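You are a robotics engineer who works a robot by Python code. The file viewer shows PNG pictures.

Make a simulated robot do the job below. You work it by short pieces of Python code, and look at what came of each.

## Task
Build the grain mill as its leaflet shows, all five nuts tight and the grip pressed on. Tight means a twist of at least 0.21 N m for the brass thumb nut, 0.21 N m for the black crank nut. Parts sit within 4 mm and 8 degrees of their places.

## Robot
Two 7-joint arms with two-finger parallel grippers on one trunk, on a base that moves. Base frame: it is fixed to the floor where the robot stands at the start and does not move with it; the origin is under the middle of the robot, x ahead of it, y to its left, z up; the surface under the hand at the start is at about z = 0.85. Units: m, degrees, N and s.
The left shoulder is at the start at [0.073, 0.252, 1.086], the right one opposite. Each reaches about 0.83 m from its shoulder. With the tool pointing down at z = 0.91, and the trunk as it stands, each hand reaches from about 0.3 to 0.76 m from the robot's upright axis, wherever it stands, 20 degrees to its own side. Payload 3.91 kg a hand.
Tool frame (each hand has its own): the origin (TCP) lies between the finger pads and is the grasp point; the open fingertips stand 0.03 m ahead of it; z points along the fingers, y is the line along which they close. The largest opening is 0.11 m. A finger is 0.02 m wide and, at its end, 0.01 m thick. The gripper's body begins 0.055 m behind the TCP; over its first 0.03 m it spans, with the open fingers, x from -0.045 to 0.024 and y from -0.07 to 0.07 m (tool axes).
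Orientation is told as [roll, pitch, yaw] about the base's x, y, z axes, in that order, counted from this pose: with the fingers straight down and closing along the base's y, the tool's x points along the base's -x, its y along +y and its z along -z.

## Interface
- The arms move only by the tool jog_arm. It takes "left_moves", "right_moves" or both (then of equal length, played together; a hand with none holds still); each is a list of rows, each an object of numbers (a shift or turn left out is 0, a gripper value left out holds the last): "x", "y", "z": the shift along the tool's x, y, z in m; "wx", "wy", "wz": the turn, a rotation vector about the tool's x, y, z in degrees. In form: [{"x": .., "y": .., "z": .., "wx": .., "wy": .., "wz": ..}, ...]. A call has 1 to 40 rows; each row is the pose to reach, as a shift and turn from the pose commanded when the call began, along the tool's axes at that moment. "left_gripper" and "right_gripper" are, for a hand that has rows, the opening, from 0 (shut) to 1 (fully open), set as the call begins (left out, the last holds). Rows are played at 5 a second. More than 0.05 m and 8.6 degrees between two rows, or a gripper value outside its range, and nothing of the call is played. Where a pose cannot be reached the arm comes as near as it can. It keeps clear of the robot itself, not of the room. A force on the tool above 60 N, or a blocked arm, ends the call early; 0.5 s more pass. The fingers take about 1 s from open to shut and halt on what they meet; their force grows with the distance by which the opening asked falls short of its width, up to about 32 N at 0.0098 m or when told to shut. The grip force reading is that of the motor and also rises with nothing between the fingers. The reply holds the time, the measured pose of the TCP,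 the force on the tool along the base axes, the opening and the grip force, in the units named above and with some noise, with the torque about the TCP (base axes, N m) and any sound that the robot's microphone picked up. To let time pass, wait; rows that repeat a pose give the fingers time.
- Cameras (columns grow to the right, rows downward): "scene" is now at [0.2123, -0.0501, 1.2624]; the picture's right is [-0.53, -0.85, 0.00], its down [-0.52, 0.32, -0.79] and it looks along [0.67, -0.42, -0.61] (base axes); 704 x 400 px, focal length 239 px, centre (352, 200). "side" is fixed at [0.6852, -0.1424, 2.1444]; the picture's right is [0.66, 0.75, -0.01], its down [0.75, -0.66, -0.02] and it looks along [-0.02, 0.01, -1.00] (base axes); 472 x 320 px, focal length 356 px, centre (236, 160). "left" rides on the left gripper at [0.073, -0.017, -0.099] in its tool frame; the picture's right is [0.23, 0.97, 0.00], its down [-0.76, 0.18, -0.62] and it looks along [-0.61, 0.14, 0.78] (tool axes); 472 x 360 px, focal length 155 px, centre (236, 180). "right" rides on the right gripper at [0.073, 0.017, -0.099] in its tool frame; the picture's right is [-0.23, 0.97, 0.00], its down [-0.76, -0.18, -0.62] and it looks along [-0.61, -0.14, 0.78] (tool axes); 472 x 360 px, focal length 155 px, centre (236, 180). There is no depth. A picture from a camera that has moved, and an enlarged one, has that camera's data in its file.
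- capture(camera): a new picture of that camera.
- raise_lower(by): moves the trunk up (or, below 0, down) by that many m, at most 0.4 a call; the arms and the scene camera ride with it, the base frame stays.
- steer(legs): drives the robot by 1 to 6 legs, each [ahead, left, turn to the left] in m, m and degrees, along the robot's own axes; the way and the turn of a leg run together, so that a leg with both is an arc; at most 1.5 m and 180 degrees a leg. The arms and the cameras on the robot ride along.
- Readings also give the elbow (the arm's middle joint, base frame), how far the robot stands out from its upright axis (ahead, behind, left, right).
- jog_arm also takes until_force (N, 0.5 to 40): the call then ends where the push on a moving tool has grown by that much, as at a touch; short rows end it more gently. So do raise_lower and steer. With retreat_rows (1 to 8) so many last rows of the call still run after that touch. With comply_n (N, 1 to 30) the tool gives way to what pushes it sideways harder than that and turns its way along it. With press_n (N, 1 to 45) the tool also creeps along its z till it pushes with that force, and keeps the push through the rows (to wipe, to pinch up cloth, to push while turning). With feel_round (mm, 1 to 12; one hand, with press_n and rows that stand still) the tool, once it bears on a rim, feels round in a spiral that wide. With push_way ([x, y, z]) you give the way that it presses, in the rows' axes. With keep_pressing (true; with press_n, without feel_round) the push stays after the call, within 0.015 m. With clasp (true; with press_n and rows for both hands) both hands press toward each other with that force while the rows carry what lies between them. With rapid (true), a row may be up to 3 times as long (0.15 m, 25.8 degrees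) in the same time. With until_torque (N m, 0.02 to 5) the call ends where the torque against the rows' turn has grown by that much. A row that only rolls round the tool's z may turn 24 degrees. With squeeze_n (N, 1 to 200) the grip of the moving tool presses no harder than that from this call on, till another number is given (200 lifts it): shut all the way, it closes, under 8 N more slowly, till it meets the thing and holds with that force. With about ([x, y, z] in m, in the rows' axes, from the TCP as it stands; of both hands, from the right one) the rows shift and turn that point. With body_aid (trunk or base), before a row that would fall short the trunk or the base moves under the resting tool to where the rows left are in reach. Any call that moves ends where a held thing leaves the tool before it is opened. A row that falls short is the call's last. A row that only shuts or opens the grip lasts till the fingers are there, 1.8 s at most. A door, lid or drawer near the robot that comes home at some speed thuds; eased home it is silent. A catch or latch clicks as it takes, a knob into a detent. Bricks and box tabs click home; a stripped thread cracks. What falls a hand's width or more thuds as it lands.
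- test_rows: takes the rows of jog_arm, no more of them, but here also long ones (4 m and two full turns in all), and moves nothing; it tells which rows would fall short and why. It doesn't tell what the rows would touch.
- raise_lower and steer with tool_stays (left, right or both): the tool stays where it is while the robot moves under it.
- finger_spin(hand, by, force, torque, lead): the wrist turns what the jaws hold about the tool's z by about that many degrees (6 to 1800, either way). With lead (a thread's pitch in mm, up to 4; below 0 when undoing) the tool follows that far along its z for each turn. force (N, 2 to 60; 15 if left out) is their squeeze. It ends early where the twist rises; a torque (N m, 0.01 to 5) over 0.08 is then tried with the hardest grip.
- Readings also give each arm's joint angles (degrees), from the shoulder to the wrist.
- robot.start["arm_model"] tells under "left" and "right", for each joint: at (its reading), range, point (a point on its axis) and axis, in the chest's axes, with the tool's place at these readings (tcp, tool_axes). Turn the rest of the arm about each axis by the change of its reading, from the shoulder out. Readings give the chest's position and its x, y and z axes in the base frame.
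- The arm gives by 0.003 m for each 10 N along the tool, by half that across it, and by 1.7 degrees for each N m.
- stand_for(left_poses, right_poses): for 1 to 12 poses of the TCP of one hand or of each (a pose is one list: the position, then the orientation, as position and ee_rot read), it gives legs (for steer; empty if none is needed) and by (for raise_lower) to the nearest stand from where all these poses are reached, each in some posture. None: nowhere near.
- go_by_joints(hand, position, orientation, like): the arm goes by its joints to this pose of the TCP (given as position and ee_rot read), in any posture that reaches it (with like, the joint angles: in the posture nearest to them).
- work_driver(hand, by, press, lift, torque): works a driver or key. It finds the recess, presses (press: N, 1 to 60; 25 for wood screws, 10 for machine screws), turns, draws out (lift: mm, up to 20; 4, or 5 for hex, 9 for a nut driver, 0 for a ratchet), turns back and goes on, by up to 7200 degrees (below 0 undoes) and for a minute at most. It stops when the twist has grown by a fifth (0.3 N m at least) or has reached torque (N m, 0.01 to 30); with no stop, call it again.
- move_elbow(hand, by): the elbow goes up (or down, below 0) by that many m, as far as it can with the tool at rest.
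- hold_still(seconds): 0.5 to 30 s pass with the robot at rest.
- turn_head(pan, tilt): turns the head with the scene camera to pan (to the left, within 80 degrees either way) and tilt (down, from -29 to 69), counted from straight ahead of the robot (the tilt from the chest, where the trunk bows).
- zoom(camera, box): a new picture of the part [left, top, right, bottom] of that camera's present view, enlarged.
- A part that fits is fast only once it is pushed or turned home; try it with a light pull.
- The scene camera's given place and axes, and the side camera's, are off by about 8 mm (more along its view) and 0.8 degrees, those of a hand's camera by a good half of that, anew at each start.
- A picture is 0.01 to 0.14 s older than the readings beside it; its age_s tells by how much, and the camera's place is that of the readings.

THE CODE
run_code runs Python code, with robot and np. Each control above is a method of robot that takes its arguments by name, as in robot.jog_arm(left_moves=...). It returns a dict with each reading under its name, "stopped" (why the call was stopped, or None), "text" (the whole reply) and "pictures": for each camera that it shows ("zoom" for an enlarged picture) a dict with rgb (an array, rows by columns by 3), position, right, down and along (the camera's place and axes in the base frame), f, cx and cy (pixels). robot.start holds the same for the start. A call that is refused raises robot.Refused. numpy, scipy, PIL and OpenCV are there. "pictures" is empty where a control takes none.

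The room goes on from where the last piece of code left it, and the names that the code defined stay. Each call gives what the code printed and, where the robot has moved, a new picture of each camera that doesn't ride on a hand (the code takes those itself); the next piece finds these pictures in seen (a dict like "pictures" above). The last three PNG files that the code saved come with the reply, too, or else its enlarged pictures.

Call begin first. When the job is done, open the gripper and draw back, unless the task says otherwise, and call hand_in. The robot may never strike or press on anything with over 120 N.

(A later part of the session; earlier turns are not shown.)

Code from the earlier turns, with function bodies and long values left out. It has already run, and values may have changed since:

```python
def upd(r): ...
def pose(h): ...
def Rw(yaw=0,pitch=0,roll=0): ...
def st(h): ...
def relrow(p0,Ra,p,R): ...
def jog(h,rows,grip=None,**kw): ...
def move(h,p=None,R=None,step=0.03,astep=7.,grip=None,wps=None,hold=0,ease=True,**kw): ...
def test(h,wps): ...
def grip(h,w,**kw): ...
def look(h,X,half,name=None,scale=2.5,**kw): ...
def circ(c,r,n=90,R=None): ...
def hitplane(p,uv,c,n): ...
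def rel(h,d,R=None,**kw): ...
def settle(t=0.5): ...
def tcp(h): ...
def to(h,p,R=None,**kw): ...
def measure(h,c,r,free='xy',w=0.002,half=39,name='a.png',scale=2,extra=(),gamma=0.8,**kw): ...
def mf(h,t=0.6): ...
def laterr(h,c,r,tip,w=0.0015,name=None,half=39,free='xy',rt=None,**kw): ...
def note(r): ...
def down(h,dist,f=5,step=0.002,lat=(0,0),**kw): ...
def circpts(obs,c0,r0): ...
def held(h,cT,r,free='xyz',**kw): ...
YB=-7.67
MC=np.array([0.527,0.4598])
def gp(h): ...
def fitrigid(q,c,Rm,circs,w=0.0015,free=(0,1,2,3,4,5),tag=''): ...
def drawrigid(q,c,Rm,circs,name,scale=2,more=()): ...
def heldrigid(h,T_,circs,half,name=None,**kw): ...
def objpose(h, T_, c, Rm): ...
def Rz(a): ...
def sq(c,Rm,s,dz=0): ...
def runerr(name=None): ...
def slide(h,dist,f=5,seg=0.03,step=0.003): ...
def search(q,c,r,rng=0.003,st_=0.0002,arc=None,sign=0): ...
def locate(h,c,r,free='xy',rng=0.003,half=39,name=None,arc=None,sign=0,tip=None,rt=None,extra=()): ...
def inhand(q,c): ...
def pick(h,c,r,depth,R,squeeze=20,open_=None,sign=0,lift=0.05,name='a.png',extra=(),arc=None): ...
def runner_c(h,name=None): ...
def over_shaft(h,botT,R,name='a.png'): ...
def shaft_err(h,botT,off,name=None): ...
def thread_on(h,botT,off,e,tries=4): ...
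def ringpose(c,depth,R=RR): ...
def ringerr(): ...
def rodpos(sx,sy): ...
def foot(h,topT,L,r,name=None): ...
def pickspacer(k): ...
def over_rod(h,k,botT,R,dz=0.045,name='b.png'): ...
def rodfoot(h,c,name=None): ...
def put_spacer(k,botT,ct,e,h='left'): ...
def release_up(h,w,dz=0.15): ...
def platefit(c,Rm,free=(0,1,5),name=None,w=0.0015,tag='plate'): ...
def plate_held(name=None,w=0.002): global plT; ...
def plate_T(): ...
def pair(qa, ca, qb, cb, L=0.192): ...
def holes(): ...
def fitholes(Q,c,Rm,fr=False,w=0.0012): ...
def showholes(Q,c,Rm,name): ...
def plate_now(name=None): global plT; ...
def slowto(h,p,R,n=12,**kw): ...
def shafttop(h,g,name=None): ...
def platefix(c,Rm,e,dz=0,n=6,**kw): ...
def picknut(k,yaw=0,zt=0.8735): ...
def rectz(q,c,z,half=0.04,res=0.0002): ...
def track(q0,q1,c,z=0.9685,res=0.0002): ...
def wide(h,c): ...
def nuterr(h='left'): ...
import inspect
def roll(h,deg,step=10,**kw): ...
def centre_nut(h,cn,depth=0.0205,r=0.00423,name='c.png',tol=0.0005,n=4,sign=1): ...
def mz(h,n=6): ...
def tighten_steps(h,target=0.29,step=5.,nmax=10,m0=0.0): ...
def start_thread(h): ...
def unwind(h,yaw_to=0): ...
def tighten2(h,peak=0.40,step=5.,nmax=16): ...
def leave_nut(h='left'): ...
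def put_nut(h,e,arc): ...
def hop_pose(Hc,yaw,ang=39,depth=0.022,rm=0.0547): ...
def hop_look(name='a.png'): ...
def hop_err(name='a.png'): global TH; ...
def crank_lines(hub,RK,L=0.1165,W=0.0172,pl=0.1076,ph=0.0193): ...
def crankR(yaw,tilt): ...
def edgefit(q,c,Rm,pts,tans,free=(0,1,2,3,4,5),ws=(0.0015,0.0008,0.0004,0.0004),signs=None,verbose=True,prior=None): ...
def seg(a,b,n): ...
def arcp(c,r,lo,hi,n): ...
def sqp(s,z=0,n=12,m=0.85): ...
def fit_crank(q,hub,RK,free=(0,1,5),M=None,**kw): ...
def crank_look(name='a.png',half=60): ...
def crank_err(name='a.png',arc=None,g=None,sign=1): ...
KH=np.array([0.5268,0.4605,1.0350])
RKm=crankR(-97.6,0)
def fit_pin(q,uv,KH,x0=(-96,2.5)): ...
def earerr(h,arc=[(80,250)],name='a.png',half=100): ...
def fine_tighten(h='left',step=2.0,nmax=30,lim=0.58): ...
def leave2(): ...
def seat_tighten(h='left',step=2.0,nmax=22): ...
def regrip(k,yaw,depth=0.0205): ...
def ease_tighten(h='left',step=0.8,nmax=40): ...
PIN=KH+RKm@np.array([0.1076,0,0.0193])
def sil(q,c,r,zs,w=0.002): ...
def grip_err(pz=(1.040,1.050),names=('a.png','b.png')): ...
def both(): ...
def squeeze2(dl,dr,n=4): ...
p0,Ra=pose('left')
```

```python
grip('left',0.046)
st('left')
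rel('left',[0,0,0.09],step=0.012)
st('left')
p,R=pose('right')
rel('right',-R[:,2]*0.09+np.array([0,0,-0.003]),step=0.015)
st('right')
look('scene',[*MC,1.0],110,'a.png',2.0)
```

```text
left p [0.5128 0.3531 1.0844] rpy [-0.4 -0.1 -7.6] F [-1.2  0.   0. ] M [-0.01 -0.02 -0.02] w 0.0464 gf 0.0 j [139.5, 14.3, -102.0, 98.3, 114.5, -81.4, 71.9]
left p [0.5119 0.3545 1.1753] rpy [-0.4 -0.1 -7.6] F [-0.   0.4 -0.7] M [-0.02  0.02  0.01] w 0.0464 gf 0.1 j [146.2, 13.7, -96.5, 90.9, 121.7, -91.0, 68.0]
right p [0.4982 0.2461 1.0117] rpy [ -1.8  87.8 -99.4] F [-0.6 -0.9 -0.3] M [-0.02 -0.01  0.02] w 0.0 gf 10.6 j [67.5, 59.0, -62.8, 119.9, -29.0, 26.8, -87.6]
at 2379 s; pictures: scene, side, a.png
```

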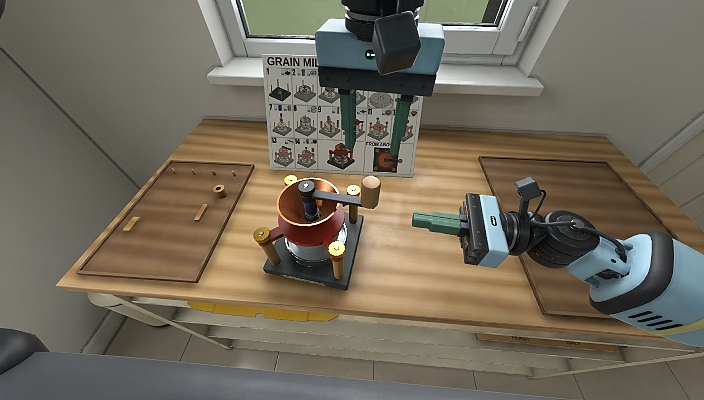

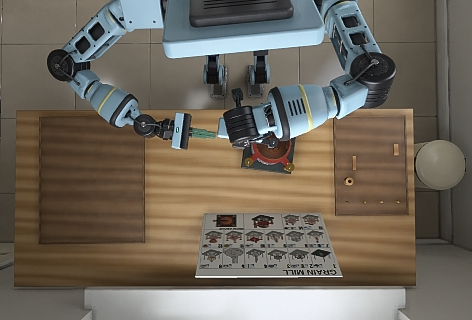

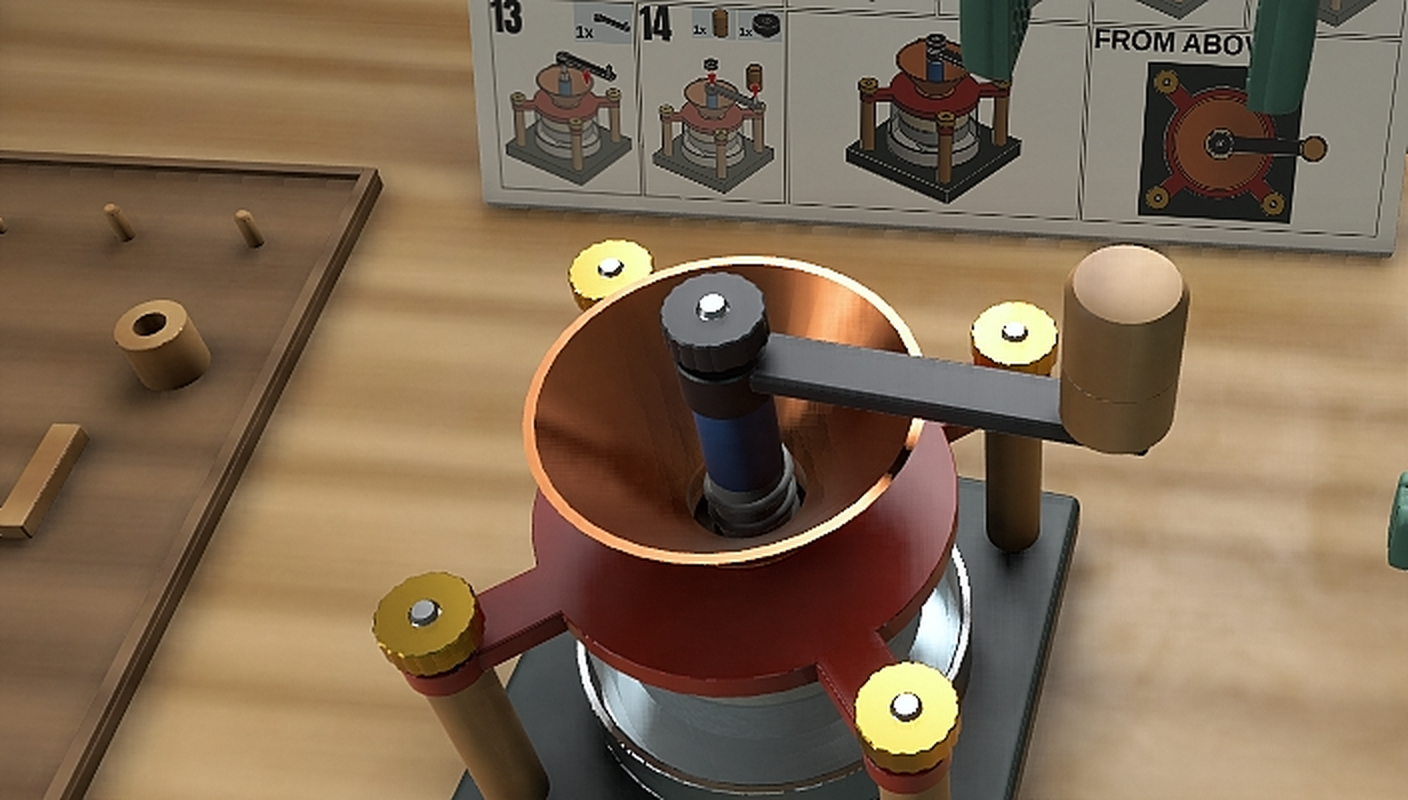

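```python
print(test('left',[(np.array([0.50,0.70,1.18]),Rw(YB))]))
p,R=pose('right')
rel('right',[-0.01,-0.06,0.06],step=0.025)
grip('right',0.08)
st('right')
```

```text
every row is in reach
right p [0.4888 0.1872 1.0731] rpy [ -1.   87.8 -98.6] F [-0.4 -0.9  0.2] M [ 0.03 -0.01 -0.01] w 0.0801 gf 0.1 j [67.9, 70.2, -54.3, 123.6, -21.5, 34.0, -85.0]
at 2381 s; pictures: scene, side
```

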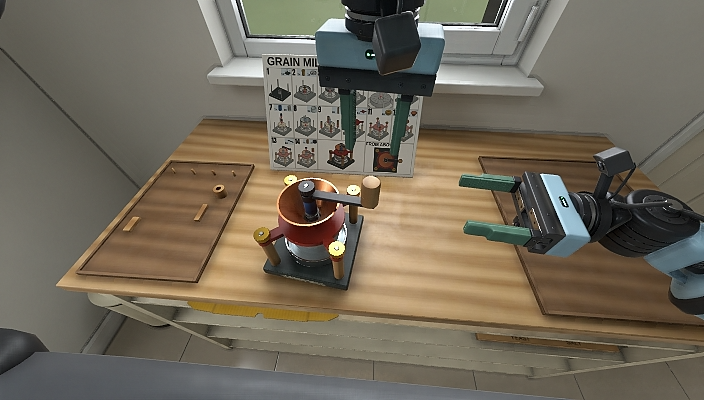

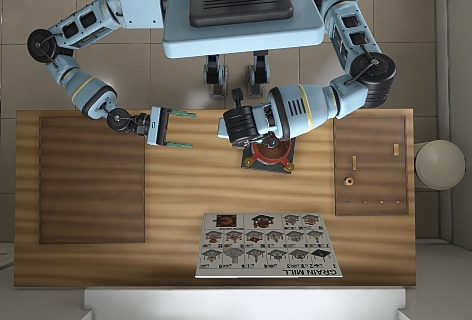

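```python
move('left',np.array([0.50,0.72,1.18]),Rw(YB),step=0.03)
grip('left',0.08)
st('left')
from PIL import Image
z=robot.zoom(camera='scene',box=[255,48,430,182])
Image.fromarray(z['pictures']['zoom']['rgb']).resize((1400,1072),Image.LANCZOS).save('a.png')
print(z['pictures']['zoom']['rgb'].shape)
z=robot.zoom(camera='side',box=[215,110,315,185])
Image.fromarray(z['pictures']['zoom']['rgb']).resize((1000,750),Image.LANCZOS).save('b.png')
look('scene',[*MC,0.96],85,'c.png',1.8)
```

```text
left p [0.5029 0.7196 1.1805] rpy [-0.   0.1 -8.2] F [ 0.5  0.  -0.3] M [ 0.01  0.02 -0.02] w 0.0794 gf 0.1 j [150.3, 65.5, -99.9, 104.5, 111.0, -108.8, 33.0]
(400, 704, 3)
at 2385 s; pictures: scene, side, a.png, b.png, c.png
```

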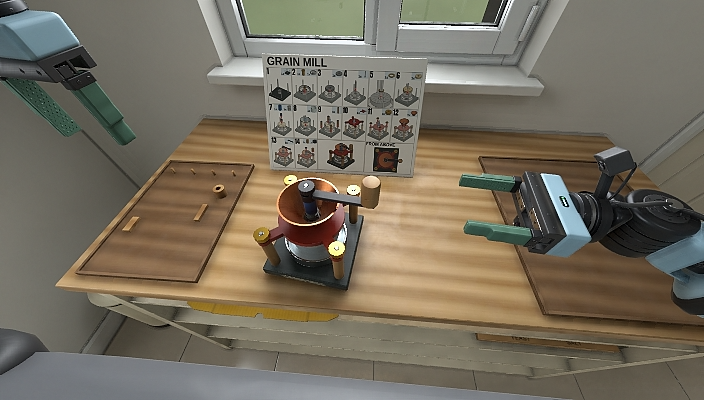

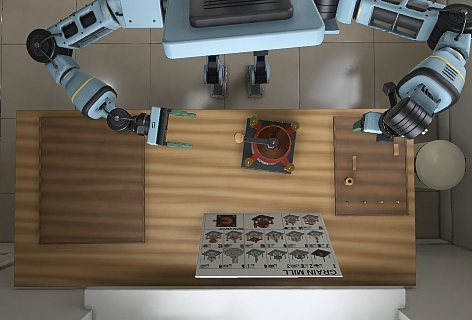

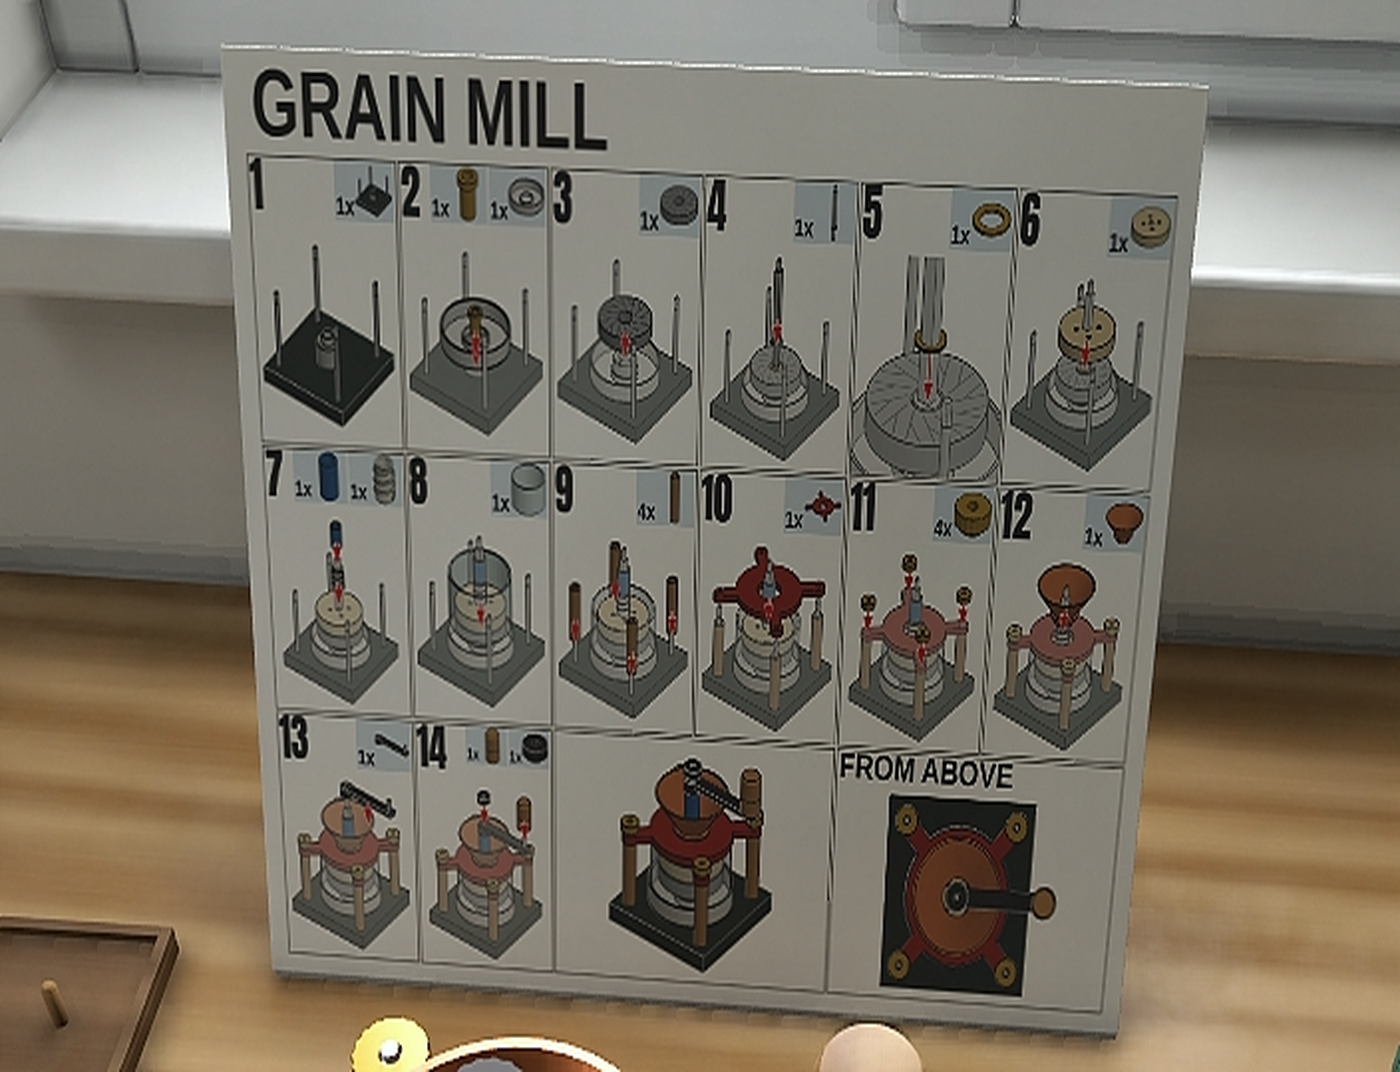

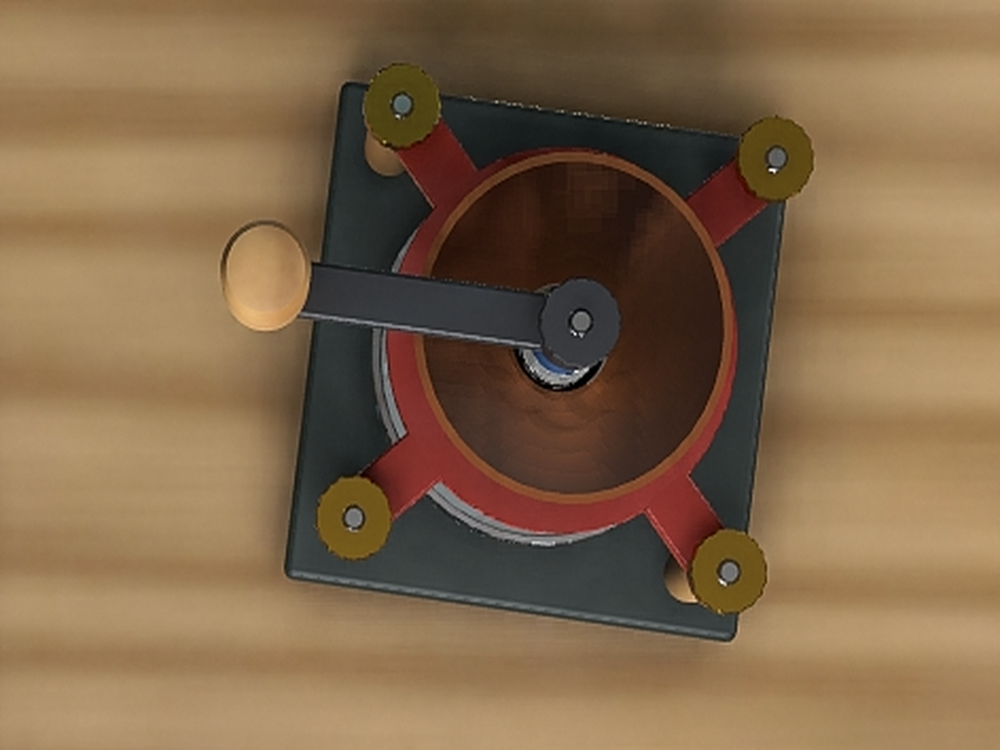

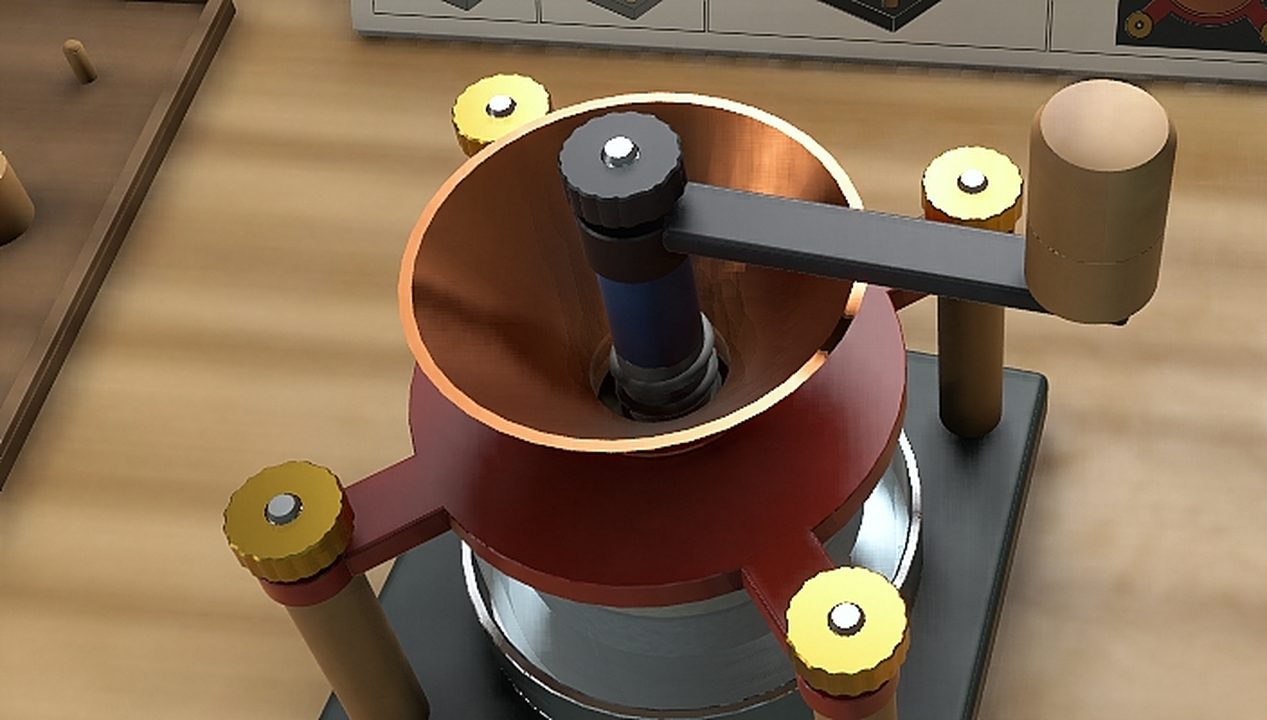

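Request:
hand_in()

```text
Handed in.
```

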